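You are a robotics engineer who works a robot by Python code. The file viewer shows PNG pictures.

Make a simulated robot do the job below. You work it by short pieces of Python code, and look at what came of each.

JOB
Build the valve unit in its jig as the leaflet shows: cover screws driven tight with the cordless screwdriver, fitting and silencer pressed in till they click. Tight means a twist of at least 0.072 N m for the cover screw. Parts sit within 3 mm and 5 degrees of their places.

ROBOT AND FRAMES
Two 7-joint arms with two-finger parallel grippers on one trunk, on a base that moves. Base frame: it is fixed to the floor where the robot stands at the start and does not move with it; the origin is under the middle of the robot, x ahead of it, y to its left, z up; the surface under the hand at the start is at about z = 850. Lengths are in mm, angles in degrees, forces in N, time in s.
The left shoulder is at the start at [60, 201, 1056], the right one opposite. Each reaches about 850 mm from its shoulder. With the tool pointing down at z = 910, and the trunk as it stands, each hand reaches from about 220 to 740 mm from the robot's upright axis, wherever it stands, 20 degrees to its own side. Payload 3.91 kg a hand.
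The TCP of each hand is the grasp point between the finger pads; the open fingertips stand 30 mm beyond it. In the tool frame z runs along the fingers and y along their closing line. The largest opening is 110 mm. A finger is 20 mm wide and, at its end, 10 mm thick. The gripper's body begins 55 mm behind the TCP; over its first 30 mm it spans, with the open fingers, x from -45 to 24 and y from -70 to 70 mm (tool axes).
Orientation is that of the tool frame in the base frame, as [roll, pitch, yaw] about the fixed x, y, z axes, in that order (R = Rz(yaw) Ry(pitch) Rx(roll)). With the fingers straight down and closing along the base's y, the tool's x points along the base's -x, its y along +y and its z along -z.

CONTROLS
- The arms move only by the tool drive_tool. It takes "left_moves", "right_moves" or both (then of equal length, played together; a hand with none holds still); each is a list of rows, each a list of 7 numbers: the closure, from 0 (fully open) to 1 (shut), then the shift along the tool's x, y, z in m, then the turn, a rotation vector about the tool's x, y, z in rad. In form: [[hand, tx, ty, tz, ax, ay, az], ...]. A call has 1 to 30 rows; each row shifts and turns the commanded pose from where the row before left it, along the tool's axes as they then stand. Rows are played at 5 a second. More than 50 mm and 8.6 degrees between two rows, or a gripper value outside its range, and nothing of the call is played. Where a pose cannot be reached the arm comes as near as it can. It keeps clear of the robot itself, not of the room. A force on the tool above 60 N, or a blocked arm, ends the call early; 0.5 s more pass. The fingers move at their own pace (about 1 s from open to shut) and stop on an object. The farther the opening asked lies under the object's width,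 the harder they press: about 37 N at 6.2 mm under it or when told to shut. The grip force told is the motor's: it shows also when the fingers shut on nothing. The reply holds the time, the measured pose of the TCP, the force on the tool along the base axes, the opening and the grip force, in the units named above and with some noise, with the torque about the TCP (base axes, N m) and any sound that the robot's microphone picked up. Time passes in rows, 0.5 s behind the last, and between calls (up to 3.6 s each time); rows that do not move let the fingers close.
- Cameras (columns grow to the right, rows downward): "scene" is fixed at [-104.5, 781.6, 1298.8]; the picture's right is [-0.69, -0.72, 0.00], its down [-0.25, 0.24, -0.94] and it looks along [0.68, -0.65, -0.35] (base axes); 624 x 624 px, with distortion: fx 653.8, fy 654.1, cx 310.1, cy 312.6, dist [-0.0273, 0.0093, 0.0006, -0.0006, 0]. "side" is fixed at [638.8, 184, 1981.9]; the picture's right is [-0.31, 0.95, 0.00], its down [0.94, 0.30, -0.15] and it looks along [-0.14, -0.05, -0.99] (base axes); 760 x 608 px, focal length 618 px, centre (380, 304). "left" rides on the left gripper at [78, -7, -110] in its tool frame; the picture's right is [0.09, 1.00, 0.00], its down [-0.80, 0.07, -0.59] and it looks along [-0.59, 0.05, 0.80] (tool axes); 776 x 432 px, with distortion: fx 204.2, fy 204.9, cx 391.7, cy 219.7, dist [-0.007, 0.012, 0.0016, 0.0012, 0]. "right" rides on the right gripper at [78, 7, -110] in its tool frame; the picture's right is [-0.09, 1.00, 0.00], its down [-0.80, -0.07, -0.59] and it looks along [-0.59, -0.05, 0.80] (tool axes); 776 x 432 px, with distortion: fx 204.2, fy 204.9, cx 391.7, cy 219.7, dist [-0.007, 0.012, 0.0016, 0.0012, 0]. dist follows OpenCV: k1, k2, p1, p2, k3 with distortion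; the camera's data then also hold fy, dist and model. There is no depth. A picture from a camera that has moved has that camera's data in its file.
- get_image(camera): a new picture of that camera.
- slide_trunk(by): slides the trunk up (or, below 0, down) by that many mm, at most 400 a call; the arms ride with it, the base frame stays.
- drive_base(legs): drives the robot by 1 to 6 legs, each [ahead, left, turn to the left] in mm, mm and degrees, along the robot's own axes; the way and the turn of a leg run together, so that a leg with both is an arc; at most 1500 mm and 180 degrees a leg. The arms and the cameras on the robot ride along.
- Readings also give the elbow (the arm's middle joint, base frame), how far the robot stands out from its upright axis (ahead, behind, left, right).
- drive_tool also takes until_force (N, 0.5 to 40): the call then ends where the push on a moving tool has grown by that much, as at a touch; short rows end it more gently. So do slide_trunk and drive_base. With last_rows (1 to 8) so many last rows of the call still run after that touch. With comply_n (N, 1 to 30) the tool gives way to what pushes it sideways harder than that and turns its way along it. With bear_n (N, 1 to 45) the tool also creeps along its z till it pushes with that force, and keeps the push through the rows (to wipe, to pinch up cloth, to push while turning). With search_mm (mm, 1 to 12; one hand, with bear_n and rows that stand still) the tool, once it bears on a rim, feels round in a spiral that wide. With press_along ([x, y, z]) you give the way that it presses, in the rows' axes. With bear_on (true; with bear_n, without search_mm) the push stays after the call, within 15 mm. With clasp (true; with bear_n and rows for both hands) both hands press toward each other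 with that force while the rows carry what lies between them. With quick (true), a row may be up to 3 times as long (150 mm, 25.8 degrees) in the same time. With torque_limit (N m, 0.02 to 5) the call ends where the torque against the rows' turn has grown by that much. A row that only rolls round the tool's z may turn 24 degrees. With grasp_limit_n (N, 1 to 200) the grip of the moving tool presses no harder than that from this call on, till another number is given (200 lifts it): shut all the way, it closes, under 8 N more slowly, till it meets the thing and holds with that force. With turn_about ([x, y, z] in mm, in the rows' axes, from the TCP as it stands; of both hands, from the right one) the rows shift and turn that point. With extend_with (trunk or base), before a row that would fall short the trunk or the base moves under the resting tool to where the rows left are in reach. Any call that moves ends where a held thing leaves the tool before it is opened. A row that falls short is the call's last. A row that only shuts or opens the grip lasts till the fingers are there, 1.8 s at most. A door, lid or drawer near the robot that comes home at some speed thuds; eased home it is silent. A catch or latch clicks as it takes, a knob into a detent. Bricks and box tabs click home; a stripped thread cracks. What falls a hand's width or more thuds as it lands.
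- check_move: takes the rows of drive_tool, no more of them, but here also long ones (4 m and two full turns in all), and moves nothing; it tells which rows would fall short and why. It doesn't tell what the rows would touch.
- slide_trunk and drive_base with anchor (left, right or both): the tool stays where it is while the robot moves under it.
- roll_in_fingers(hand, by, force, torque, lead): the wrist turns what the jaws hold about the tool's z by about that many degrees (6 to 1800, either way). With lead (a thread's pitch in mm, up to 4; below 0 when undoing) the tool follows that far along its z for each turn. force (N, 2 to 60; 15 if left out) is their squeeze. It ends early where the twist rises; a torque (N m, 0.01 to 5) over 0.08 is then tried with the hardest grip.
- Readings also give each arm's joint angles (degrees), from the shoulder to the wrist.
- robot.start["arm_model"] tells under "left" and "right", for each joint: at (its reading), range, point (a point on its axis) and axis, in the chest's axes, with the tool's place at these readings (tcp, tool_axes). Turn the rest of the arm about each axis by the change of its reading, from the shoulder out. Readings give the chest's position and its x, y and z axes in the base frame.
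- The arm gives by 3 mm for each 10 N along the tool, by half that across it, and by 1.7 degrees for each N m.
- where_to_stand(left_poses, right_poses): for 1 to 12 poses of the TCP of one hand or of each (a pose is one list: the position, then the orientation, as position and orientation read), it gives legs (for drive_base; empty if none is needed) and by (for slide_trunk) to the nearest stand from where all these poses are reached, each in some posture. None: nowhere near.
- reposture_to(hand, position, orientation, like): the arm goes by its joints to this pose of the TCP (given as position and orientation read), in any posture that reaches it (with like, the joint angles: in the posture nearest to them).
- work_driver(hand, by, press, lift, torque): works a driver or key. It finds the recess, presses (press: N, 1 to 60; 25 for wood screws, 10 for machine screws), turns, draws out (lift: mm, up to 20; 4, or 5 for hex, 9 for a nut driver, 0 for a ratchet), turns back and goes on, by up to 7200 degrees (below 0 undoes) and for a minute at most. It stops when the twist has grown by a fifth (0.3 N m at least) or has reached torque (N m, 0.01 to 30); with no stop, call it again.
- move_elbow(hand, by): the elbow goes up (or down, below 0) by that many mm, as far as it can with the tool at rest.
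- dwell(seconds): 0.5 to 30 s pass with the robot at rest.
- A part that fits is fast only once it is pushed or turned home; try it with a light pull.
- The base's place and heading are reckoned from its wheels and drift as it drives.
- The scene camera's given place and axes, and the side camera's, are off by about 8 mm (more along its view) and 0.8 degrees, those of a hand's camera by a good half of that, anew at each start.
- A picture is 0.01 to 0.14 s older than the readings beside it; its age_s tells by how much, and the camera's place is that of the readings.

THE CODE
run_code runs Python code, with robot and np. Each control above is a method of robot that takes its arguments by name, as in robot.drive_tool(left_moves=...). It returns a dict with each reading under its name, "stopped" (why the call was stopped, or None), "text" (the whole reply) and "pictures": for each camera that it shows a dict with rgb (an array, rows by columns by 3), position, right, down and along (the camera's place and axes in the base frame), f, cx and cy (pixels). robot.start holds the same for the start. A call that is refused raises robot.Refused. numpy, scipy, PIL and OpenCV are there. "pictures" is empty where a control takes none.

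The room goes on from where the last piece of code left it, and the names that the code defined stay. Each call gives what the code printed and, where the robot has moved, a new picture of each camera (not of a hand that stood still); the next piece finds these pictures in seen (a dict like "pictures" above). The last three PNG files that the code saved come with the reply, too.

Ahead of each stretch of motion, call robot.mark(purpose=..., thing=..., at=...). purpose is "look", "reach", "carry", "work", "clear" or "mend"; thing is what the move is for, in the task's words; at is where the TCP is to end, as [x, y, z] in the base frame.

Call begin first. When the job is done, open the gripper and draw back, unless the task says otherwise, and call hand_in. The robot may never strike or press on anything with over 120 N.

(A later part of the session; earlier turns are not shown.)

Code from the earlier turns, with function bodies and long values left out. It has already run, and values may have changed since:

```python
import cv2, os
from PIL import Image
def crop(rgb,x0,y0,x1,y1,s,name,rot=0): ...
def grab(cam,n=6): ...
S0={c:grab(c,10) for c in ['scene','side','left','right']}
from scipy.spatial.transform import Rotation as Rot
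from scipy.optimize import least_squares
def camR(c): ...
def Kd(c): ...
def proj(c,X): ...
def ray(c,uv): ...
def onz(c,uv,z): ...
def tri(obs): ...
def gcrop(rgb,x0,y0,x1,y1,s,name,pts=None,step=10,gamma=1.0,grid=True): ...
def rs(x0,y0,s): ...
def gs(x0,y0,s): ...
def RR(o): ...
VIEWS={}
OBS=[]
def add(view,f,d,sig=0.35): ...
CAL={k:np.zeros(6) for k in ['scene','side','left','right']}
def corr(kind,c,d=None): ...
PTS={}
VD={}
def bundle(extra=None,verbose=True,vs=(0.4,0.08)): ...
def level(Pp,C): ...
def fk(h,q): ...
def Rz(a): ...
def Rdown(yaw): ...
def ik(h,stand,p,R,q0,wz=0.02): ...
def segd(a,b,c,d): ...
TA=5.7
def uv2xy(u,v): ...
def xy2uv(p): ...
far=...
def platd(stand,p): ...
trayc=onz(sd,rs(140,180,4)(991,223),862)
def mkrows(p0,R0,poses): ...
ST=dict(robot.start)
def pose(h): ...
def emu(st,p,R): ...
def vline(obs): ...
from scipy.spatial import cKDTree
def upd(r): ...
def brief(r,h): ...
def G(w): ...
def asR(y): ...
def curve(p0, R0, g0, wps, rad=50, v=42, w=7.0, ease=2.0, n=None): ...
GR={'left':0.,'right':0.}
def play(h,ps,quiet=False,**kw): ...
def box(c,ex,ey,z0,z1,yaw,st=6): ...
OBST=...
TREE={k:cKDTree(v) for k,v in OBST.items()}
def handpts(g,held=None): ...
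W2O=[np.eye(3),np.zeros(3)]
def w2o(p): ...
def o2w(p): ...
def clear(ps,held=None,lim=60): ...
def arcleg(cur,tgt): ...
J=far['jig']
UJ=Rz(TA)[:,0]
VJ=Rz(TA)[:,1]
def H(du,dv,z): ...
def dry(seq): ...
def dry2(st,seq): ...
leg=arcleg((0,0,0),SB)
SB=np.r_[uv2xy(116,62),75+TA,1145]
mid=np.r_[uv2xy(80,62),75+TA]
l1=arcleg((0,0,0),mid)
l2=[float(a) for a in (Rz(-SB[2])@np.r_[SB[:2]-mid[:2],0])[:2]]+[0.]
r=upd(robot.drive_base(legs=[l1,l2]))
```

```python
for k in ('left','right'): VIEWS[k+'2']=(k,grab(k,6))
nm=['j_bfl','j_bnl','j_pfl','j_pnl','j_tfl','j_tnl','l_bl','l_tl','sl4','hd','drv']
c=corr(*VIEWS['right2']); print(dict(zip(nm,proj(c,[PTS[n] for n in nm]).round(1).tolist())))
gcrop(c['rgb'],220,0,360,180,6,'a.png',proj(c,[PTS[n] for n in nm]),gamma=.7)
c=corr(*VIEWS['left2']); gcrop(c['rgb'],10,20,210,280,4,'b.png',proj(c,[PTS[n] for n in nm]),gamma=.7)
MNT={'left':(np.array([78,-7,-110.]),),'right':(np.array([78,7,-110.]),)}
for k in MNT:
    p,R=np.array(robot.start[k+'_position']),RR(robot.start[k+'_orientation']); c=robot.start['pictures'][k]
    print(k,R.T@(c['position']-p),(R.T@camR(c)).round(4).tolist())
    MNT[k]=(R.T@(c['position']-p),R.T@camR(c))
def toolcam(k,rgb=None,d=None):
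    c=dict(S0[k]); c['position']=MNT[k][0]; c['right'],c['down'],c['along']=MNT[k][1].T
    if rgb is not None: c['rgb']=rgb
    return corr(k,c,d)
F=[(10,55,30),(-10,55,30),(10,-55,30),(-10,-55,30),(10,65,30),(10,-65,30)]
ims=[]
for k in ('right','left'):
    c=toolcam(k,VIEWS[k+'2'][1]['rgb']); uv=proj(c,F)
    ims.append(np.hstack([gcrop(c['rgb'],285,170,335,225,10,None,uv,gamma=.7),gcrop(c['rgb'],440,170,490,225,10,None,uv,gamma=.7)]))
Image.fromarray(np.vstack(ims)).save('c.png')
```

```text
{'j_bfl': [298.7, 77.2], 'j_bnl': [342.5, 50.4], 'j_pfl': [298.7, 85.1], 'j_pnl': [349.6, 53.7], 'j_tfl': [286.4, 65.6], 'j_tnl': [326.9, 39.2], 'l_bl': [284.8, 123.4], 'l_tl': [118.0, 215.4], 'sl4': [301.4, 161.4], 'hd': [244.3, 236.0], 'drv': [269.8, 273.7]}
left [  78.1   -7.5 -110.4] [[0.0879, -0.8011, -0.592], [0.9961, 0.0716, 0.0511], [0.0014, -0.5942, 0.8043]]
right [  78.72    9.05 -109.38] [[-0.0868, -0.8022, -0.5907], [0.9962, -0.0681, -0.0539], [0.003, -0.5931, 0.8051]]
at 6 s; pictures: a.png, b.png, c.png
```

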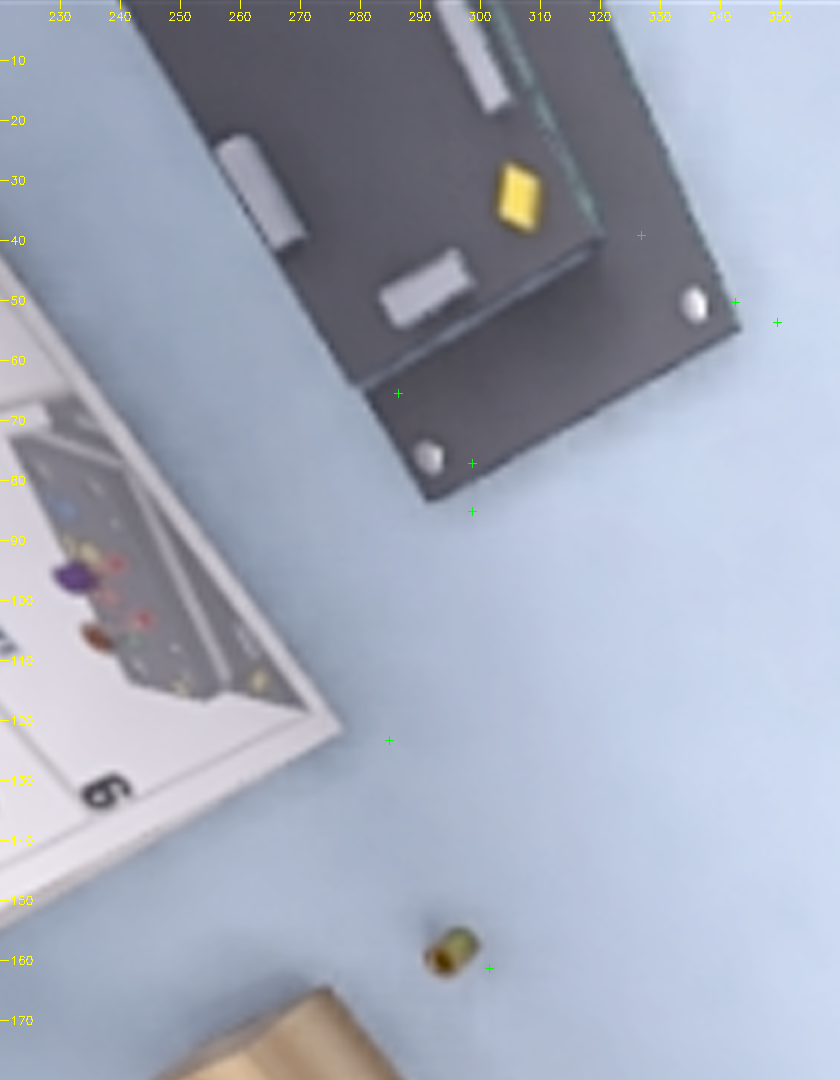

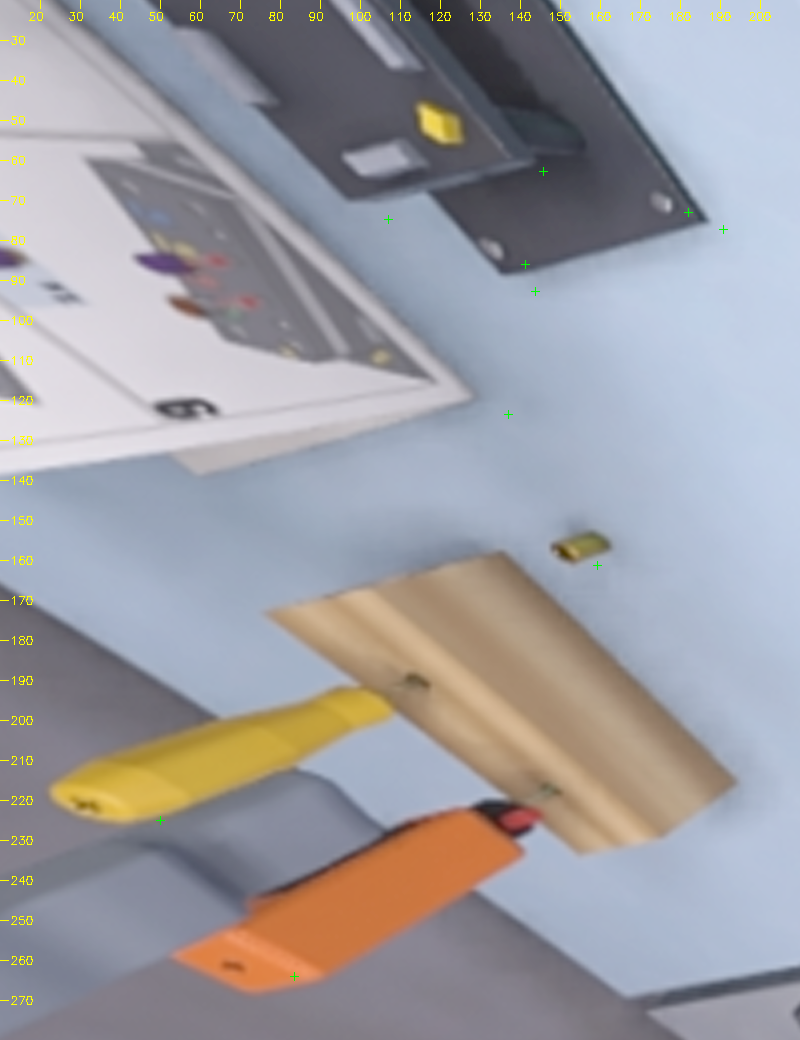

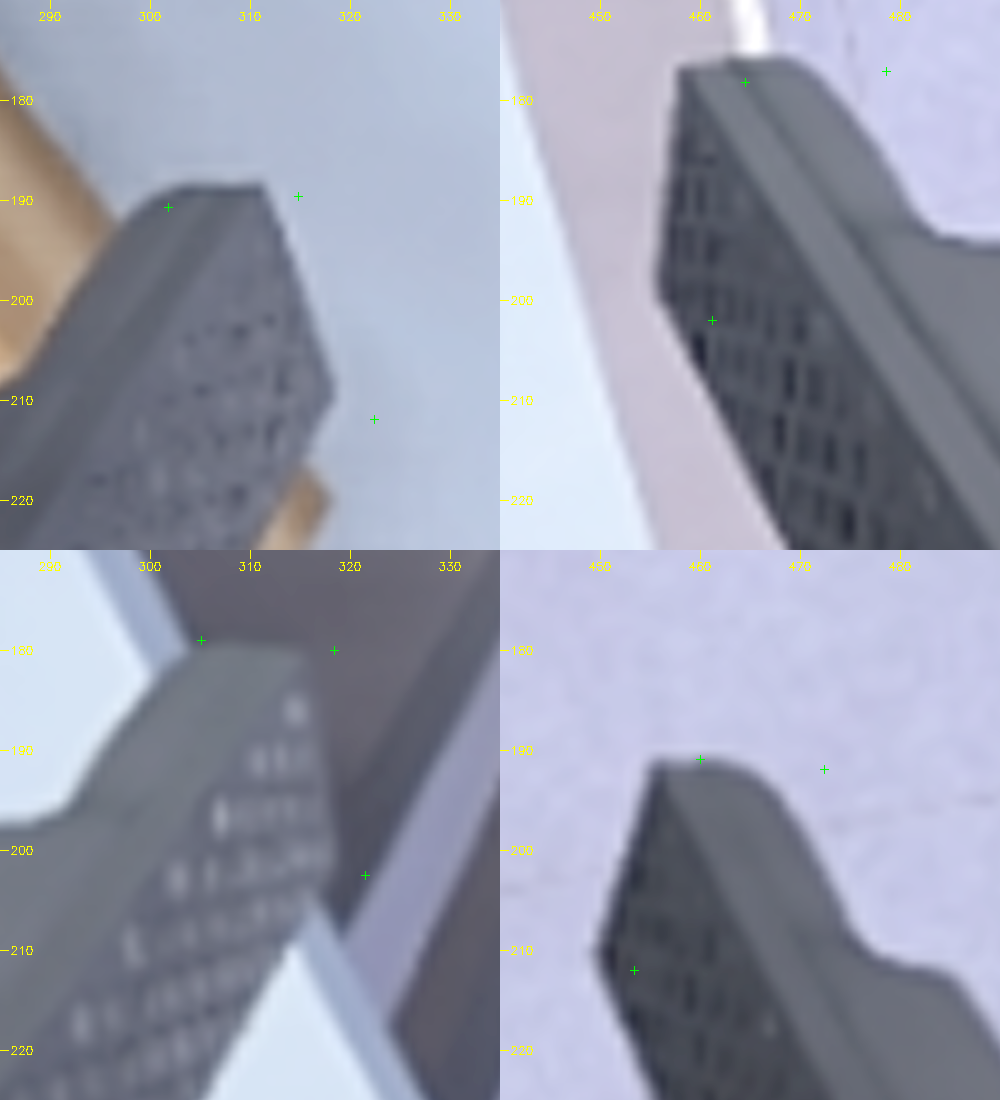

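```python
for k in ('left','right'):
    p,R=pose(k)
    for i in range(3):
        c=robot.get_image(camera=k)['pictures'][k]
        print(k,c['position'],R.T@(c['position']-p),np.degrees(Rot.from_matrix((R.T@camR(c))@MNT[k][1].T).as_rotvec()))
    c=seen[k]; print(' seen',c['position'],R.T@(c['position']-p))
    a,B,_=fk(k,ST[k+'_joint angles']); C=np.array(ST['chest axes']).T; print(' fk',C@a+ST['chest position'],p)
ims=[gcrop(VIEWS[k+'1'][1]['rgb'],230,245,530,295,4.5,None,gamma=.6) for k in ('right','left')]
Image.fromarray(np.vstack(ims)).save('a.png')
```

```text
left [ -65.5  404.  1375.5] [  77.56   -6.94 -111.05] [-0.17 -0.05  0.08]
left [ -65.5  404.  1375.5] [  77.56   -6.94 -111.05] [-0.17 -0.05  0.08]
left [ -65.5  404.  1375.5] [  77.56   -6.94 -111.05] [-0.17 -0.05  0.08]
 seen [ -65.5  404.  1375.5] [  77.56   -6.94 -111.05]
 fk [ -54.    480.91 1263.56] [ -54.   480.8 1264.3]
right [ 286.4  393.4 1345.6] [  76.49    8.11 -108.37] [-0.12 -0.13  0.12]
right [ 286.4  393.4 1345.6] [  76.49    8.11 -108.37] [-0.12 -0.13  0.12]
right [ 286.4  393.4 1345.6] [  76.49    8.11 -108.37] [-0.12 -0.13  0.12]
 seen [ 286.4  393.4 1345.6] [  76.49    8.11 -108.37]
 fk [ 311.2   465.09 1236.11] [ 312.1  465.7 1237.1]
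at 6 s; pictures: a.png
```

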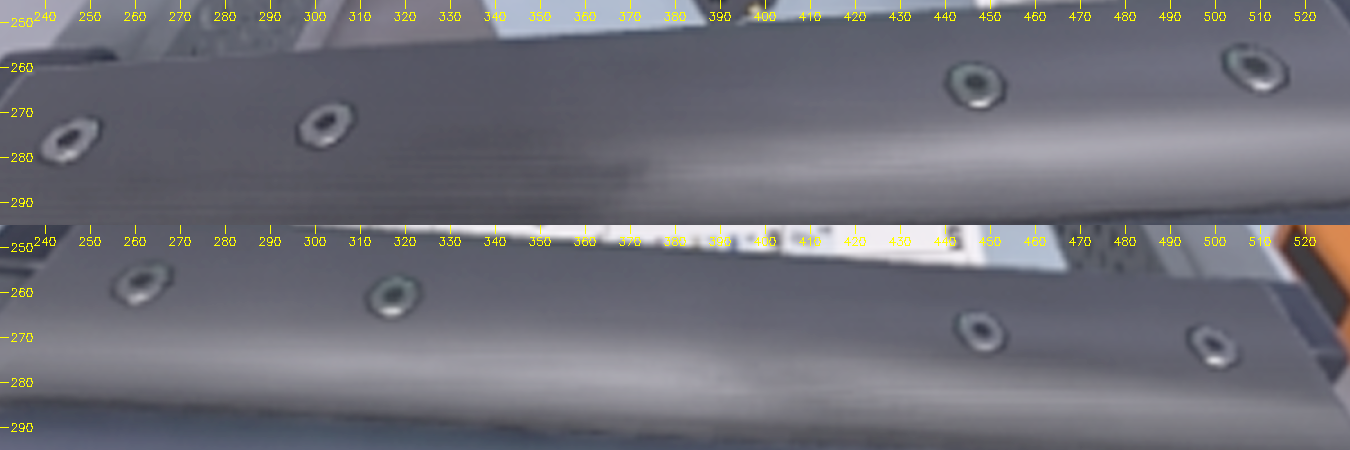

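```python
for k in ('left','right'): print(k,[VIEWS[k+i][1]['position'] for i in '01'],[VIEWS[k+i][1]['along'].round(4).tolist() for i in '01'])
def nominal(s):
    a=np.radians(36.4); R=np.array([[0,1,0],[-np.cos(a),0,-np.sin(a)],[-np.sin(a),0,np.cos(a)]]).T
    return (Rz(5*s)@[78.3,0,-110],Rz(5*s)@R)
MNT={'left':nominal(-1),'right':nominal(1)}
def tcp_from_cam(k,c):
    R=camR(c)@MNT[k][1].T; return np.array(c['position'])-R@MNT[k][0],R
for k in ('left','right'):
    for i in '012':
        p,R=tcp_from_cam(k,VIEWS[k+i][1]); print(k,i,p,Rot.from_matrix(R).as_euler('xyz',degrees=True))
def rect(c,X,half,res=0.25,yaw=0):
    n=int(half/res); g=np.arange(-n,n+1)*res; a,b=np.meshgrid(g,g)
    # picture: up = +x (turned by yaw), left = +y
    D=np.stack([-b,-a,0*a],-1).reshape(-1,3)@Rz(yaw).T
    uv=proj(c,D+X).astype(np.float32).reshape(a.shape+(2,))
    return cv2.remap(c['rgb'].astype(np.float32),uv[...,0],uv[...,1],cv2.INTER_CUBIC,borderMode=cv2.BORDER_REPLICATE),D.reshape(a.shape+(3,))
def blob(c,X,r,m=1.5,it=4):
    X=np.array(X,float).copy()
    for i in range(it):
        im,D=rect(c,X,r+m+2.5); rr=np.linalg.norm(D,axis=2)
        bg=np.median(im[(rr>r+m)&(rr<r+m+2)],0); d=np.linalg.norm(im-bg,axis=2)
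        t=np.percentile(d[rr<r*.8],35); w=np.clip((d/t-.25)/.5,0,1)*(rr<r+m)
        X+=(w[...,None]*D).sum((0,1))/w.sum()
    return proj(c,X)[0],X,np.sqrt(w.sum()*.0625/np.pi)
VST={v:('B' if v.endswith('2') else 'S') for v in VIEWS}
STAND={'S':np.zeros(3),'B':np.zeros(3)}
def wcam(v,C=None,Vd=None,St=None):
    k,c=VIEWS[v]; C=C or CAL; St=St or STAND; Vd=VD if Vd is None else Vd
    o=corr(k,c,C[k]+Vd.get(v,0))
    if k in('left','right'):
        s=St[VST[v]]; R=Rz(s[2]); o['position']=R@o['position']+[s[0],s[1],0]
        for a in('right','down','along'): o[a]=R@o[a]
    return o
def setstand(n):
    s=STAND[n]; R=Rz(s[2]); W2O[0]=R.T; W2O[1]=-R.T@[s[0],s[1],0]
TOBS={'right':[[311.5,188.3],[318.5,209.5],[457.7,176.7],[455.7,199.5],[245.5,276.1],[302.3,272.6],[446.9,263.8],[509,260]],
      'left':[[315.3,180],[318.6,201],[455.3,191],[449.3,210.5],[261.6,258.3],[317.4,261],[448,268.6],[499.3,272]]}
TG=np.array([9.5,30,55,22,-63,24,44.])
def tpts(t): return np.array([(t[0],-t[2],t[1]),(-t[0],-t[2],t[1]),(t[0],t[2],t[1]),(-t[0],t[2],t[1]),(t[3],-t[6],t[4]),(t[3],-t[5],t[4]),(t[3],t[5],t[4]),(t[3],t[6],t[4])])
EXTRA=[level]
def bundle(verbose=True,vs=(0.5,0.08),show=None):
    from collections import Counter
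    cnt=Counter(n for v,n in {(o[0],o[1]) for o in OBS}); names=sorted(n for n in cnt if cnt[n]>=2 or n in PTS and n in TIED)
    ob=[o for o in OBS if o[1] in names]
    for n in names:
        if n not in PTS: PTS[n]=tri([(wcam(v),uv) for v,n2,uv,s in ob if n2==n])[0]
    kinds=list(CAL); vn=sorted({o[0] for o in ob}); hv=[v for v in vn if VIEWS[v][0] in('left','right')]; sn=[s for s in STAND if s!='S']
    idx={n:i for i,n in enumerate(names)}
    grp={v:(np.array([idx[o[1]] for o in ob if o[0]==v]),np.array([o[2] for o in ob if o[0]==v]),np.array([o[3] for o in ob if o[0]==v])) for v in vn}
    x0=np.r_[np.concatenate([CAL[k] for k in kinds]),TG,np.concatenate([STAND[s] for s in sn]),np.concatenate([VD.get(v,np.zeros(6)) for v in hv]),np.concatenate([PTS[n] for n in names])]
    o1=31+3*len(sn); o2=o1+6*len(hv)
    pri={'scene':[6,6,10,.6,.6,.6],'side':[6,6,10,.6,.6,.6],'left':[3,3,4,.35,.35,.35],'right':[3,3,4,.35,.35,.35]}
    def un(x):
        St={s:x[31+3*i:34+3*i] for i,s in enumerate(sn)}; St['S']=np.zeros(3)
        return {k:x[6*i:6*i+6] for i,k in enumerate(kinds)},x[24:31],St,{v:x[o1+6*i:o1+6*i+6] for i,v in enumerate(hv)},x[o2:].reshape(-1,3)
    cache={}
    def res(x,parts=False):
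        C,t,St,V,X=un(x); r=[]; pp={}
        for v in vn:
            i,uv,s=grp[v]; k=VIEWS[v][0]
            key=(C[k].tobytes(),V[v].tobytes() if v in V else 0,St[VST[v]].tobytes() if v in V else 0,X[i].tobytes())
            if v in cache and cache[v][0]==key: e=cache[v][1]
            else:
                e=proj(wcam(v,C,V,St),X[i])-uv; cache[v]=(key,e)
            pp[v]=e; e=e/s[:,None]; m=np.linalg.norm(e,axis=1,keepdims=True)+1e-9
            r.append((e*np.sqrt(np.where(m<2,1,(4*m-4)/m**2))).ravel())
        for k in TOBS:
            e=proj(toolcam(k,None,C[k]),tpts(t))-TOBS[k]; pp['tool'+k]=e; r.append((e/np.array([.5]*4+[.3]*4)[:,None]).ravel())
        if parts: return pp
        r.append((t[:3]-[9.7,30,55])/[.5,.5,.25]); r.append((t[3:]-[22,-63,24,44])/20)
        for k in kinds: r.append(C[k]/pri[k])
        for s in sn: r.append(St[s]/[50,50,5])
        for v in hv: r.append(V[v]/np.array([vs[0]]*3+[vs[1]]*3))
        Pp={n:X[idx[n]] for n in names}
        for f in EXTRA: r.append(np.array(f(Pp,C)))
        return np.concatenate(r)
    s=least_squares(res,x0,method='lm',max_nfev=12*len(x0))
    C,t,St,V,X=un(s.x); CAL.update(C); VD.update(V); STAND.update(St); TG[:]=t; PTS.update({n:X[idx[n]] for n in names})
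    if verbose:
        sdv=np.sqrt(np.diag(np.linalg.inv(s.jac.T@s.jac)))
        for i,k in enumerate(kinds): print(k,C[k],'+-',sdv[6*i:6*i+6])
        print('tool',t,'stands',{a:STAND[a] for a in sn})
        for v,e in res(s.x,True).items():
            m=np.linalg.norm(e,axis=1)
            if show is None or v in show or m.max()>1.5: print(v,'rms %.2f'%np.sqrt((m**2).mean()),VD.get(v,''),[(names[grp[v][0][j]] if v in grp else int(j),round(float(m[j]),1)) for j in np.where(m>1)[0]])
TIED=set()
add('right2',gs(220,0,6),dict(j_bfl=(429,457),j_bnl=(695,304),j_pfl=(429,503),j_pnl=(741,329),j_tfl=(357,388),j_tnl=(604,236),l_bl=(343,731),sl4=(443,960)),.4)
add('right2',lambda x,y:np.array([x,y]),dict(l_tl=(98,211)),1.)
add('left2',gs(10,20,4),dict(j_bfl=(490,248),j_bnl=(662,202),j_pfl=(503,274),j_pnl=(706,221),j_tfl=(348,199),j_tnl=(533,158),l_bl=(475,399),sl4=(563,552),hd=(87,806),drv=(233,966)),.6)
RAD=dict(p_b1=7.5,p_b2=7.5,p_b3=7.5,p_b4=7.5,p_f=7.5,p_d1=4.3,p_d2=4.3,p_s1=2.8,p_s2=2.8,p_dot=3.2,c_dot=3.2,j_bnr=4,j_bnl=4,j_bfr=4,j_bfl=4)
def autoadd(v,names,sig=.35,show=False):
    c=wcam(v); out=[]
    for n in names:
        uv,X,r=blob(c,PTS[n],RAD[n]); OBS.append((v,n,uv,sig)); out.append((n,(X-PTS[n])[:2].round(1).tolist(),round(r,1)))
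    if show: print(v,out)
autoadd('right1',['p_b1','p_b2','p_b3','p_b4','p_f','p_d1','p_d2','c_dot','j_bnr','j_bfr'],show=True)
autoadd('left1',['p_b1','p_b2','p_b3','p_b4','p_f','c_dot','j_bnr','j_bnl','j_bfr','j_bfl'],show=True)
bundle()
for n in ['j_tnr','j_tnl','j_tfr','j_tfl','p_b1','sl3','sl4','l_tl','l_tr','sc1','drv']: print(n,PTS[n])
```

```text
left [array([ 285.2,  250. , 1284.2]), array([ 284.9,  251.6, 1374.6])] [[0.5919, 0.0511, -0.8043], [0.5903, 0.0514, -0.8055]]
right [array([ 355.7,  -92.1, 1256.7]), array([ 354.8,  -92. , 1345. ])] [[0.5906, -0.0535, -0.8052], [0.5906, -0.0523, -0.8053]]
left 0 [ 363.31  256.74 1174.27] [-179.92    0.06 -179.96]
left 1 [ 362.79  258.37 1264.51] [-179.88   -0.05 -179.87]
left 2 [ -53.86  481.44 1265.51] [-179.99    0.01 -103.54]
right 0 [ 433.62  -99.17 1146.66] [-179.93   -0.04  179.92]
right 1 [ 432.72  -98.91 1234.95] [-179.95   -0.04 -179.99]
right 2 [ 311.46  467.58 1235.6 ] [-179.95   -0.   -103.6 ]
right1 [('p_b1', [-1.1, 0.0], np.float32(7.5)), ('p_b2', [-0.9, -0.1], np.float32(7.6)), ('p_b3', [-1.3, 0.0], np.float32(7.5)), ('p_b4', [-1.2, 0.0], np.float32(7.5)), ('p_f', [-1.1, -0.3], np.float32(7.6)), ('p_d1', [-0.9, -0.3], np.float32(4.2)), ('p_d2', [-1.3, -0.2], np.float32(4.1)), ('c_dot', [-1.4, 0.6], np.float32(3.9)), ('j_bnr', [-1.7, -1.3], np.float32(3.7)), ('j_bfr', [-1.2, -1.2], np.float32(3.9))]
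left1 [('p_b1', [0.1, -0.1], np.float32(7.1)), ('p_b2', [0.7, -1.0], np.float32(7.0)), ('p_b3', [0.5, -0.5], np.float32(7.2)), ('p_b4', [0.3, -0.4], np.float32(7.4)), ('p_f', [0.2, -0.9], np.float32(7.2)), ('c_dot', [0.4, -0.2], np.float32(3.8)), ('j_bnr', [-0.4, 0.3], np.float32(3.9)), ('j_bnl', [-1.0, 0.4], np.float32(3.9)), ('j_bfr', [-0.8, 0.5], np.float32(4.1)), ('j_bfl', [-1.2, 0.9], np.float32(4.3))]
scene [-1.79 -7.37  7.84 -0.17 -0.59  0.49] +- [1.51 1.6  1.84 0.08 0.09 0.08]
side [-1.6  -1.8   4.66  0.22  0.23 -0.13] +- [2.74 2.79 1.82 0.15 0.14 0.08]
left [ 5.16 -0.16 -6.12  0.33 -0.07  0.13] +- [0.15 0.46 0.89 0.11 0.07 0.06]
right [ 3.35  0.12  1.74  0.08  0.69 -0.01] +- [0.31 0.46 0.86 0.13 0.09 0.06]
tool [  9.51  30.08  54.93  22.79 -62.36  24.79  45.11] stands {'B': array([ 5.1 , -6.33,  1.73])}
left0 rms 0.24 [ 0.53 -0.08 -0.32  0.08 -0.   -0.01] []
left1 rms 0.18 [-0.12 -0.19  0.27  0.02  0.    0.09] []
left2 rms 1.46 [-0.26  0.15  0.15 -0.03  0.02 -0.05] [('j_pnl', 1.3), ('j_tnl', 4.2)]
right0 rms 0.32 [-0.25 -0.12  0.1  -0.    0.01 -0.06] []
right1 rms 0.14 [-0.08  0.39  0.03 -0.08 -0.02  0.  ] []
right2 rms 0.39 [ 0.22 -0.16 -0.21  0.03  0.03  0.06] []
scene0 rms 0.37  [('l_br', 1.6)]
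side0 rms 0.21  []
toolright rms 0.29  []
toolleft rms 0.28  []
j_tnr [387.19 180.5  906.5 ]
j_tnl [371.76 328.63 906.47]
j_tfr [469.56 189.57 906.54]
j_tfl [454.2  337.06 906.52]
p_b1 [ 401.71 -224.19  859.76]
sl3 [829.91 374.71 871.36]
sl4 [542.85 497.82 871.38]
l_tl [ 687.63  435.45 1111.3 ]
l_tr [ 743.97   19.97 1111.31]
sc1 [364.49  82.59 882.74]
drv [ 625.03  637.22 1073.8 ]
at 6 s; pictures: none, as the robot has not moved
```

```python
setstand('B'); ZT=849.5
sd=wcam('side0'); sc=wcam('scene0')
bp=dict(b_s1=(157,833),b_s2=(230,831),b_s3=(152,1063),b_s4=(226,1061),b_d1=(231,869),b_d2=(229,1021),b_f=(225,944),b_b1=(170,871),b_b2=(169,921),b_b3=(168,972),b_b4=(167,1023),b_dot=(207,1079))
f=rs(140,180,4); g=rs(320,270,5)
for n,q in [('b_b1',(214,128)),('b_b2',(163,120)),('b_d1',(188,149)),('b_s1',(260,129))]: print(n,tri([(sd,f(*bp[n])),(sc,g(*q))]))
zb=873.5
BW={n:onz(sd,f(*p),zb) for n,p in bp.items()}
cb=np.mean([BW[n] for n in('b_s1','b_s2','b_s3','b_s4')],0); d=BW['b_s3']+BW['b_s4']-BW['b_s1']-BW['b_s2']; ab=np.degrees(np.arctan2(d[1],d[0]))
print(cb,ab)
for n in BW: print(n,(Rz(-ab)@(BW[n]-cb))[:2],end=' ')
print([ (Rz(-ab)@(onz(sd,f(*p),zb)-cb))[:2] for p in [(128,808),(125,1090)]])
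cp=np.mean([PTS[n] for n in('p_s1','p_s2','p_s3','p_s4')],0); d=PTS['p_b4']-PTS['p_b1']; ap=np.degrees(np.arctan2(d[1],d[0])); print(cp,ap)
for n in sorted(PTS):
    if n.startswith('p_'): print(n,(Rz(-ap)@(PTS[n]-cp))[:2],end=' ')
def obst():
    global OBST,TREE,J,UJ,VJ,AJ
    J=np.mean([PTS[n] for n in ['j_tnr','j_tnl','j_tfr','j_tfl']],0)
    d=sum(PTS['j_'+a+b+'l']-PTS['j_'+a+b+'r'] for a in 'btp' for b in 'nf'); AJ=np.degrees(np.arctan2(d[1],d[0]))-90
    UJ,VJ=Rz(AJ)[:,0],Rz(AJ)[:,1]
    a,b=np.meshgrid(np.linspace(0,1,90),np.linspace(0,1,64)); a=a.ravel()[:,None]; b=b.ravel()[:,None]
    OBST={'leaflet':np.vstack([(PTS['l_bl']*(1-a)+PTS['l_br']*a)*(1-b)+(PTS['l_tl']*(1-a)+PTS['l_tr']*a)*b,box(uv2xy(755,265),12,12,850,1000,7.6),box(uv2xy(760,35),12,12,850,1000,7.6)]),
     'jig':box(J,42,75,850,914,AJ),'tray':box((397,-13),45,125,850,890,TA),
     'block':box(uv2xy(688,528),35,95,850,920,TA),'yellowdrv':box(PTS['hd'],15,15,920,1044,TA),'drv':box(PTS['drv'],22,22,940,1074,TA),
     'wall':box(uv2xy(987,150),3,600,850,1500,TA,12)}
    TREE={k:cKDTree(v) for k,v in OBST.items()}
obst(); print('\nJ',J,AJ)
EST={}
def meas(h,r):
    ps=[np.array(r[h+'_position'])]; Rs=[RR(r[h+'_orientation'])]
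    if h in r.get('pictures',{}):
        a,B=tcp_from_cam(h,r['pictures'][h]); ps.append(a); Rs.append(B)
    return np.mean(ps,0),Rot.from_matrix(Rs).mean().as_matrix()
for h in('left','right'): EST[h]=meas(h,{**ST,'pictures':seen if h in seen else {h:VIEWS[h+'2'][1]}})
def pose(h): return EST[h]
def blend(h,r,pred,w):
    p,R=meas(h,r)
    if pred is None or r.get('stopped') or np.linalg.norm(p-pred[0])>4: EST[h]=(p,R); return
    EST[h]=(pred[0]*(1-w)+p*w,Rot.from_matrix([pred[1],R]).mean([1-w,w]).as_matrix())
def play(h,ps,quiet=False,**kw):
    p0=pose(h)[0]; rows=mkrows(*pose(h),ps); assert len(rows)<=30,len(rows)
    r=upd(robot.drive_tool(**{h+'_moves':rows},**kw)); GR[h]=ps[-1][2]
    blend(h,r,None if 'bear_n' in kw else ps[-1],.7 if np.linalg.norm(ps[-1][0]-p0)>100 else .35)
    if not quiet: brief(r,h)
    return r
def wpose(h):
    p,R=pose(h); return o2w(p),W2O[0].T@R
def plan(h,wps,held=None,chk=False,**kw):
    ps=curve(*pose(h),GR[h],[(w2o(a[0]),W2O[0]@asR(a[1]),a[2])+tuple(a[3:]) for a in wps],**kw)
    print(len(ps),'rows; clear',clear(ps,held))
    if chk: print(robot.check_move(**{h+'_moves':mkrows(*pose(h),ps)})['text'])
    return ps
print(wpose('right')[0])
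ps=plan('right',[([540,260,1200],60,G(100)),([620,-70,1160],30,G(90),100),(cb+[-20,-6,150],ab,G(85)),(cb+[0,0,75],ab,G(85))],chk=True,rad=80)
```

```text
b_b1 (array([ 736.77, -149.02,  869.65]), [array([0.1, 0.2]), array([ 0.1, -0. ])])
b_b2 (array([ 757.45, -141.46,  869.9 ]), [array([0.1, 0.3]), array([ 0.3, -0. ])])
b_d1 (array([ 727.65, -123.77,  869.35]), [array([0.1, 0.1]), array([ 0.1, -0. ])])
b_s1 (array([ 722.74, -160.57,  869.77]), [array([0., 0.]), array([ 0., -0.])])
[ 763.9  -127.63  873.5 ] 19.550519497235694
b_s1 [-49.74 -16.11] b_s2 [-49.7   16.11] b_s3 [ 49.68 -16.1 ] b_s4 [49.76 16.1 ] b_d1 [-33.05  16.84] b_d2 [32.69 17.1 ] b_f [-0.52 14.77] b_b1 [-32.94 -10.02] b_b2 [-11.19  -9.99] b_b3 [10.86 -9.96] b_b4 [32.77 -9.93] b_dot [57.19  7.97] [array([-61.09, -29.17]), array([ 60.83, -27.57])]
[ 434.39 -213.92  859.77] 0.543142337875523
p_b1 [-32.78  -9.96] p_b2 [-10.88 -10.06] p_b3 [ 11.13 -10.04] p_b4 [32.97 -9.96] p_d1 [-32.96  17.  ] p_d2 [32.86 17.15] p_dot [57.21  8.12] p_f [-0.01 15.  ] p_s1 [-49.88 -15.78] p_s2 [-49.76  15.91] p_s3 [ 49.96 -16.06] p_s4 [49.68 15.93] 
J [420.67 258.94 906.51] 5.833985965919879
[ 302.65  469.51 1236.35]
24 rows; clear {}
every row is in reach
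at 6 s; pictures: scene, side
```

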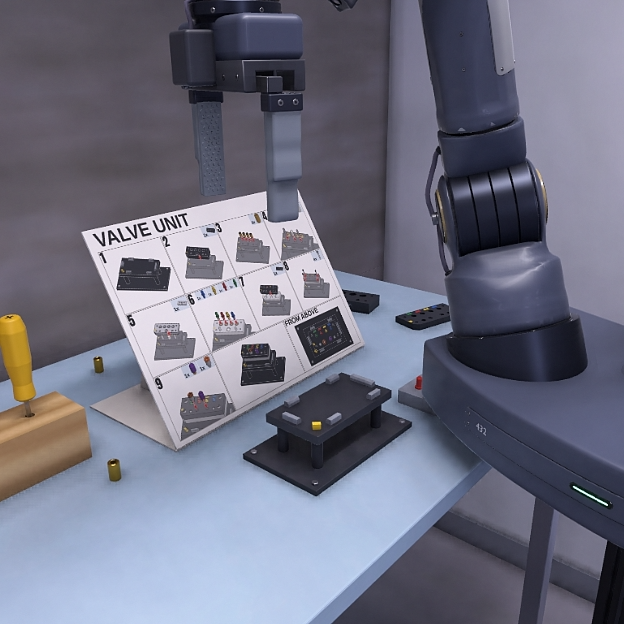

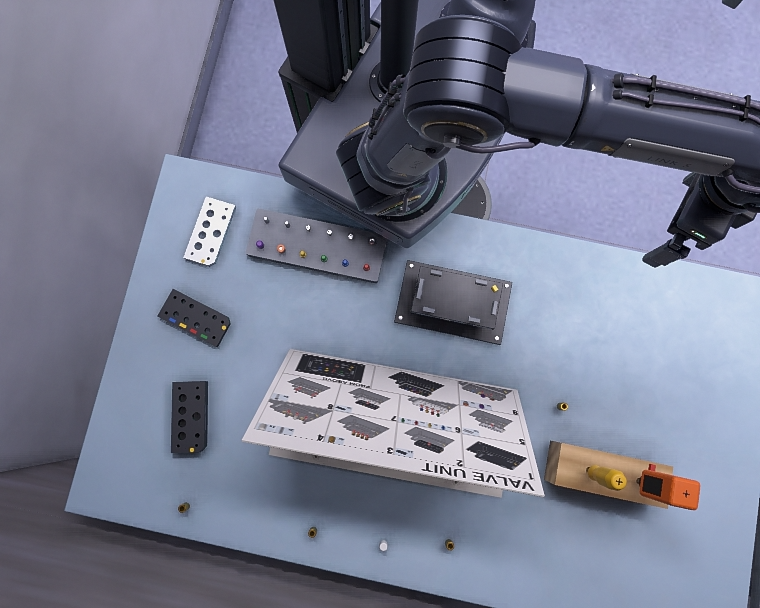

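```python
cb=np.mean([onz(sd,f(*bp[n]),869.7) for n in('b_s1','b_s2','b_s3','b_s4')],0); print(cb)
robot.mark(purpose='reach',thing='valve body',at=list(map(float,w2o(cb+[0,0,15]))))
ps=plan('right',[([540,260,1200],60,G(100)),([620,-70,1160],30,G(90),100),(cb+[-20,-6,150],ab,G(85)),(cb+[0,0,70],ab,G(85))],rad=80)
r=play('right',ps); print(wpose('right')[0])
```

```text
[ 764.34 -128.7   869.7 ]
24 rows; clear {}
stopped: None | t 12.0 | pos [ 755.  -147.3  940.1] ori [ 179.9    0.2 -162.2] F [ 0.3 -0.4  0.2] T [-0.01, -0.03, -0.05] w 85.0 gf 0.0
   q [-32.8, -67.9, -85.6, 82.8, -77.8, 78.8, -3.3] elbow [454.2, -222.4, 1206.6] chest [112.2, 68.2, 1144.0]
    right joints allow a turn about the tool's z of: [180.0, -170.0]
[ 764.25 -130.15  939.98]
at 12 s; pictures: scene, right, side
```

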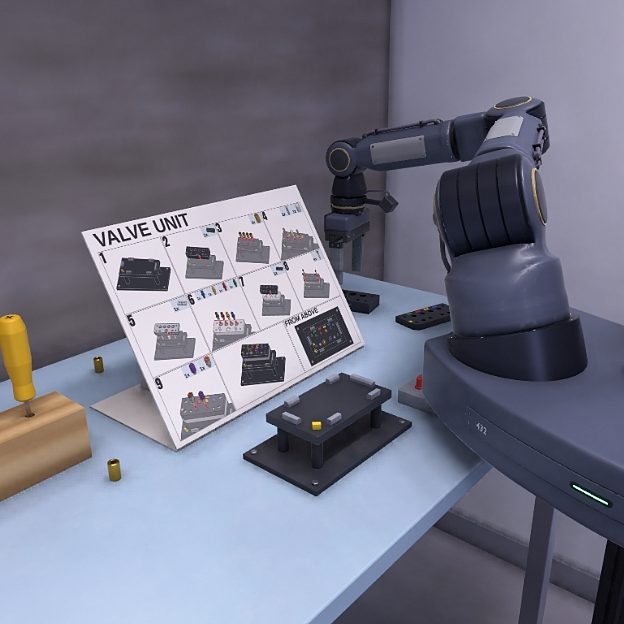

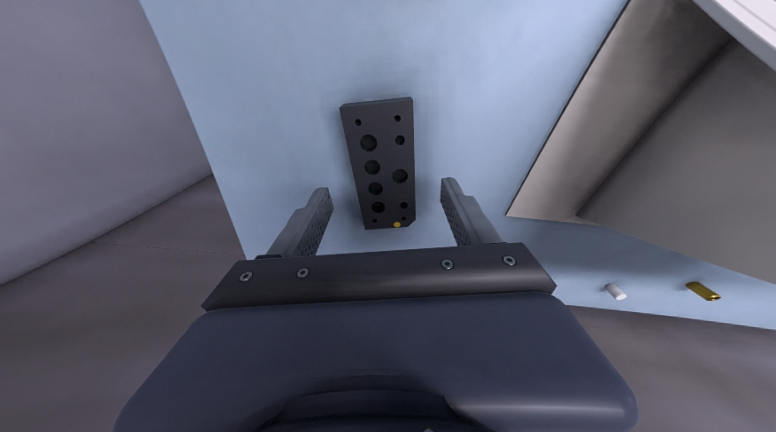

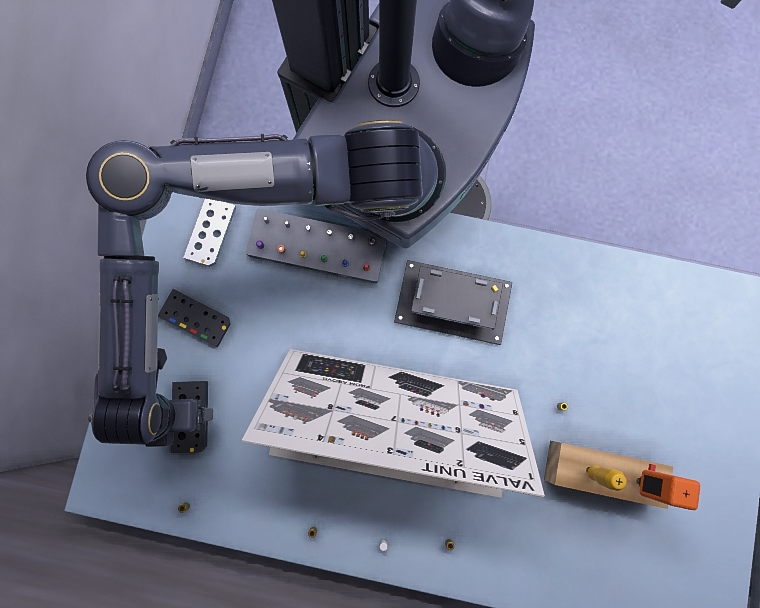

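```python
def snap(h,name=None,n=5):
    c=grab(h,n)
    if name: VIEWS[name]=(h,c); VST[name]=CUR
    return c
CUR='B'
def ecam(h,c):
    # calibrated camera in the world, placed by the filtered TCP estimate
    p,R=wpose(h); t=toolcam(h,c['rgb']); o=dict(t); o['position']=p+R@t['position']
    for a in('right','down','along'): o[a]=R@t[a]
    return o
LAY=dict(s1=(-50,-16),s2=(-50,16),s3=(50,-16),s4=(50,16),b1=(-33,-10),b2=(-11,-10),b3=(11,-10),b4=(33,-10),d1=(-33,17),d2=(33,17),f=(0,15),dot=(57.3,8))
def lay(P,n,dz=0): 
    q=LAY[n] if isinstance(n,str) else n
    return np.array(P[:3])+Rz(P[3])@[q[0],q[1],dz]
def circ(c,X,r,dr=1.5,na=48,it=3,sign=0):
    # sub-pixel rim of a circle lying level at X
    X=np.array(X,float).copy(); img=c['rgb'].astype(np.float32)
    for i in range(it):
        a=np.arange(na)*2*np.pi/na; t=np.arange(-dr-.5,dr+.51,.1); U=np.c_[np.cos(a),np.sin(a),0*a]
        uv=proj(c,(X+U[:,None]*(r+t)[None,:,None]).reshape(-1,3)).astype(np.float32).reshape(na,len(t),2)
        s=cv2.remap(img,uv[...,0],uv[...,1],cv2.INTER_CUBIC); s=np.log(s+15)
        d=s[:,6:]-s[:,:-6]; tt=t[3:-3]
        g=np.linalg.norm(d,axis=2) if sign==0 else np.maximum(sign*d.mean(2),1e-6)
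        j=g.argmax(1); gm=g.max(1); w=np.clip(g-.7*gm[:,None],0,None)*(abs(tt[None]-tt[j][:,None])<1); e=(w*tt).sum(1)/(w.sum(1)+1e-9)
        W=np.minimum(gm/np.median(gm),1.)*(abs(e)<dr-.05)
        s_=least_squares(lambda x:W*(U[:,:2]@x[:2]+x[2]-e),np.zeros(3),loss='cauchy',f_scale=.25)
        X[:2]+=s_.x[:2]; r=r+s_.x[2]*.7
    return proj(c,X)[0],X,r,np.median(abs(s_.fun))
def fitpart(c,P,rad,free_z=False,verbose=True,fn='circ',dr=2.0):
    P=np.array(P,float); obs={}
    for k in range(2):
        for n,r in rad.items():
            o=circ(c,lay(P,n),r,dr if k==0 else 1.2) if fn=='circ' else blob(c,lay(P,n),r)
            obs[n]=o
        def res(x):
            Q=[x[0],x[1],x[3] if free_z else P[2],x[2]]
            return (proj(c,[lay(Q,n) for n in rad])-np.array([obs[n][0] for n in rad])).ravel()
        s=least_squares(res,[P[0],P[1],P[3]]+([P[2]] if free_z else []),loss='soft_l1',f_scale=.3)
        P=np.array([s.x[0],s.x[1],s.x[3] if free_z else P[2],s.x[2]])
    if verbose: print('pose',P,'| px res',{n:(round(float(e),1),round(float(obs[n][2]),1)) for n,e in zip(rad,np.linalg.norm(s.fun.reshape(-1,2),axis=1))})
    return P,{n:o[0] for n,o in obs.items()}
def showrect(c,X,half,name,yaw=0,res=.15,gamma=.6,marks=None):
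    im,D=rect(c,np.array(X,float),half,res,yaw); im=(255*(np.clip(im,0,255)/255)**gamma).astype(np.uint8).copy(); n=im.shape[0]//2
    for m in (marks if marks is not None else []):
        q=Rz(-yaw)@(np.array(m[:3])-X); pt=(int(round((n-q[1]/res)*8)),int(round((n-q[0]/res)*8)))
        if len(m)>3: cv2.circle(im,pt,int(m[3]/res*8),(0,255,0),1,cv2.LINE_AA,3)
        else: cv2.circle(im,pt,12,(0,255,0),-1,cv2.LINE_AA,3)
    if name: Image.fromarray(im).save(name)
    return im
c=ecam('right',snap('right','right3'))
RB=dict(s1=2.6,s2=2.6,b1=7.4,b2=7.4,b3=7.4,b4=7.4,d1=4.2,d2=4.2,f=7.4,dot=3.8)
PB,ob=fitpart(c,np.r_[cb,ab],RB,dr=3)
fitpart(c,PB,RB,free_z=True)
showrect(c,PB[:3],70,'a.png',PB[3],marks=[np.r_[lay(PB,n),RB[n]] for n in RB]+[lay(PB,(a,b)) for a in(-60,60) for b in(-28,28)],gamma=.45);
```

```text
pose [ 769.34 -130.52  869.7    19.75] | px res {'s1': (0.6, 1.3), 's2': (0.7, 2.1), 'b1': (0.5, 6.9), 'b2': (0.1, 7.0), 'b3': (0.2, 6.9), 'b4': (0.4, 6.8), 'd1': (0.6, 3.8), 'd2': (0.4, 3.6), 'f': (0.2, 7.0), 'dot': (0.4, 4.0)}
pose [ 770.27 -130.33  867.63   19.92] | px res {'s1': (0.3, 2.3), 's2': (0.3, 2.2), 'b1': (0.0, 7.0), 'b2': (0.2, 7.1), 'b3': (0.1, 7.0), 'b4': (0.1, 6.9), 'd1': (0.1, 3.9), 'd2': (0.0, 3.7), 'f': (0.1, 7.1), 'dot': (0.1, 4.0)}
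at 12 s; pictures: a.png
```

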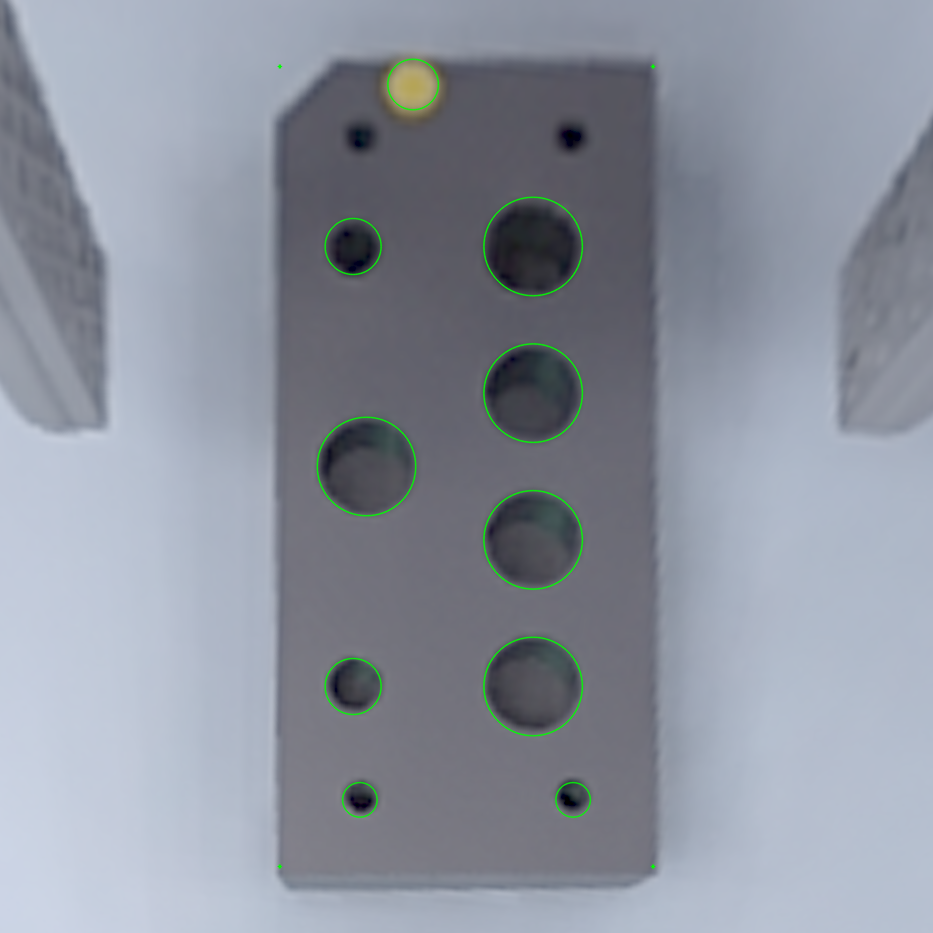

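```python
RB=dict(s1=2.3,s2=2.3,b1=7,b2=7,b3=7,b4=7,d1=3.8,d2=3.8,f=7,dot=4)
PB2,ob=fitpart(c,PB,RB,free_z=True,verbose=False)
for n,uv in ob.items(): OBS.append(('right3','b_'+n,uv,.25))
add('side0',rs(140,180,4),bp,.3)
add('scene0',rs(320,270,5),dict(b_b1=(214,128),b_b2=(163,120),b_d1=(188,149),b_s1=(260,129)),.4)
def rigid(pre):
    def f(Pp,C):
        ns=[n for n in LAY if pre+n in Pp and n!='dot']
        if len(ns)<3: return []
        X=np.array([Pp[pre+n] for n in ns]); L=np.array([LAY[n] for n in ns],float); X0=X-X.mean(0); L0=L-L.mean(0)
        a=np.arctan2((L0[:,0]*X0[:,1]-L0[:,1]*X0[:,0]).sum(),(L0*X0[:,:2]).sum())
        E=X0-np.c_[L0,0*L0[:,0]]@Rz(np.degrees(a)).T
        return E.ravel()/.15
    return f
EXTRA[:]=[level,rigid('b_'),rigid('p_')]
gcrop(c['rgb'],590,270,730,310,8,'a.png',proj(c,[np.r_[far[n][:2]+[-3,4],871.4] for n in('sl2','filt','sl3')]))
bundle(show=['right3','right2','side0']); setstand('B'); obst()
print(J,AJ,PTS['b_f'],PTS['p_f'],PTS['sl4'],wpose('right')[0])
```

```text
scene [-1.91 -6.33  5.93 -0.14 -0.59  0.5 ] +- [1.32 1.52 1.15 0.07 0.08 0.08]
side [-1.58 -0.62  2.97  0.27  0.24 -0.14] +- [2.68 2.62 1.25 0.14 0.13 0.07]
left [ 5.13  0.05 -6.39  0.4  -0.05  0.13] +- [0.14 0.44 0.87 0.11 0.06 0.06]
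right [ 3.4   0.31  1.51  0.14  0.67 -0.04] +- [0.29 0.44 0.84 0.12 0.08 0.06]
tool [  9.53  30.1   55.    22.69 -62.49  24.85  45.22] stands {'B': array([ 2.43, -3.65,  1.56])}
left2 rms 1.49 [-0.27  0.14  0.09 -0.01  0.01 -0.07] [('j_pnl', 1.3), ('j_tnl', 4.3)]
right2 rms 0.39 [-0.03 -0.13 -0.22  0.04  0.01  0.01] []
right3 rms 0.09 [ 0.17 -0.28  0.02  0.02  0.01  0.01] []
scene0 rms 0.37  [('l_br', 1.7)]
side0 rms 0.20  []
[420.44 259.33 905.62] 5.845740611968395 [ 759.81 -114.95  868.98] [ 434.15 -199.71  858.79] [542.94 498.64 870.47] [ 761.2  -129.73  939.98]
at 12 s; pictures: a.png
```

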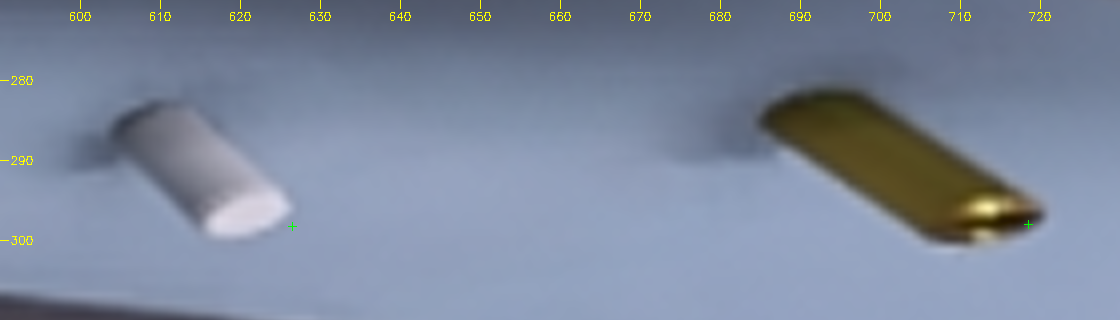

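```python
c=ecam('right',VIEWS['right3'][1]); PB,ob=fitpart(c,[764.5,-129.5,869,19.8],RB)
robot.mark(purpose='reach',thing='valve body',at=list(map(float,w2o(PB[:3]+[0,0,16]))))
ps=plan('right',[(PB[:3]+[0,0,45],PB[3],G(72)),(PB[:3]+[0,0,16],PB[3],G(68))],v=25)
ps+=[(ps[-1][0],ps[-1][1],G(46))]
r=play('right',ps)
PJ=np.r_[J,AJ+90]
mk=[lay(PJ,(a,b),6) for a in np.linspace(-61,61,13) for b in(-28.5,28.5)]+[lay(PJ,(a,b),6) for a in(-61,61) for b in np.linspace(-28.5,28.5,7)]
Image.fromarray(np.hstack([showrect(wcam(v),J+[0,0,6],80,None,PJ[3],res=.25,marks=mk) for v in('side0','left0')])).save('a.png')
```

```text
pose [ 766.64 -130.11  869.     19.72] | px res {'s1': (0.6, 2.3), 's2': (0.3, 2.2), 'b1': (0.1, 7.0), 'b2': (0.2, 7.0), 'b3': (0.2, 6.9), 'b4': (0.3, 6.8), 'd1': (0.3, 3.8), 'd2': (0.3, 3.7), 'f': (0.2, 7.1), 'dot': (0.3, 4.0)}
5 rows; clear {'table': (6, 4)}
stopped: None | t 14.5 | pos [ 760.1 -147.3  885.5] ori [ 179.7   -0.1 -161.8] F [-0.9  0.   1.6] T [-0.03, 0.08, 0.01] w 57.9 gf 37.0
   q [-36.4, -70.5, -92.9, 80.3, -79.2, 72.7, -4.1] elbow [470.3, -221.3, 1185.0] chest [112.7, 67.1, 1144.1]
    right joints allow a turn about the tool's z of: [180.0, -160.0]
at 15 s; pictures: scene, right, side, a.png
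```

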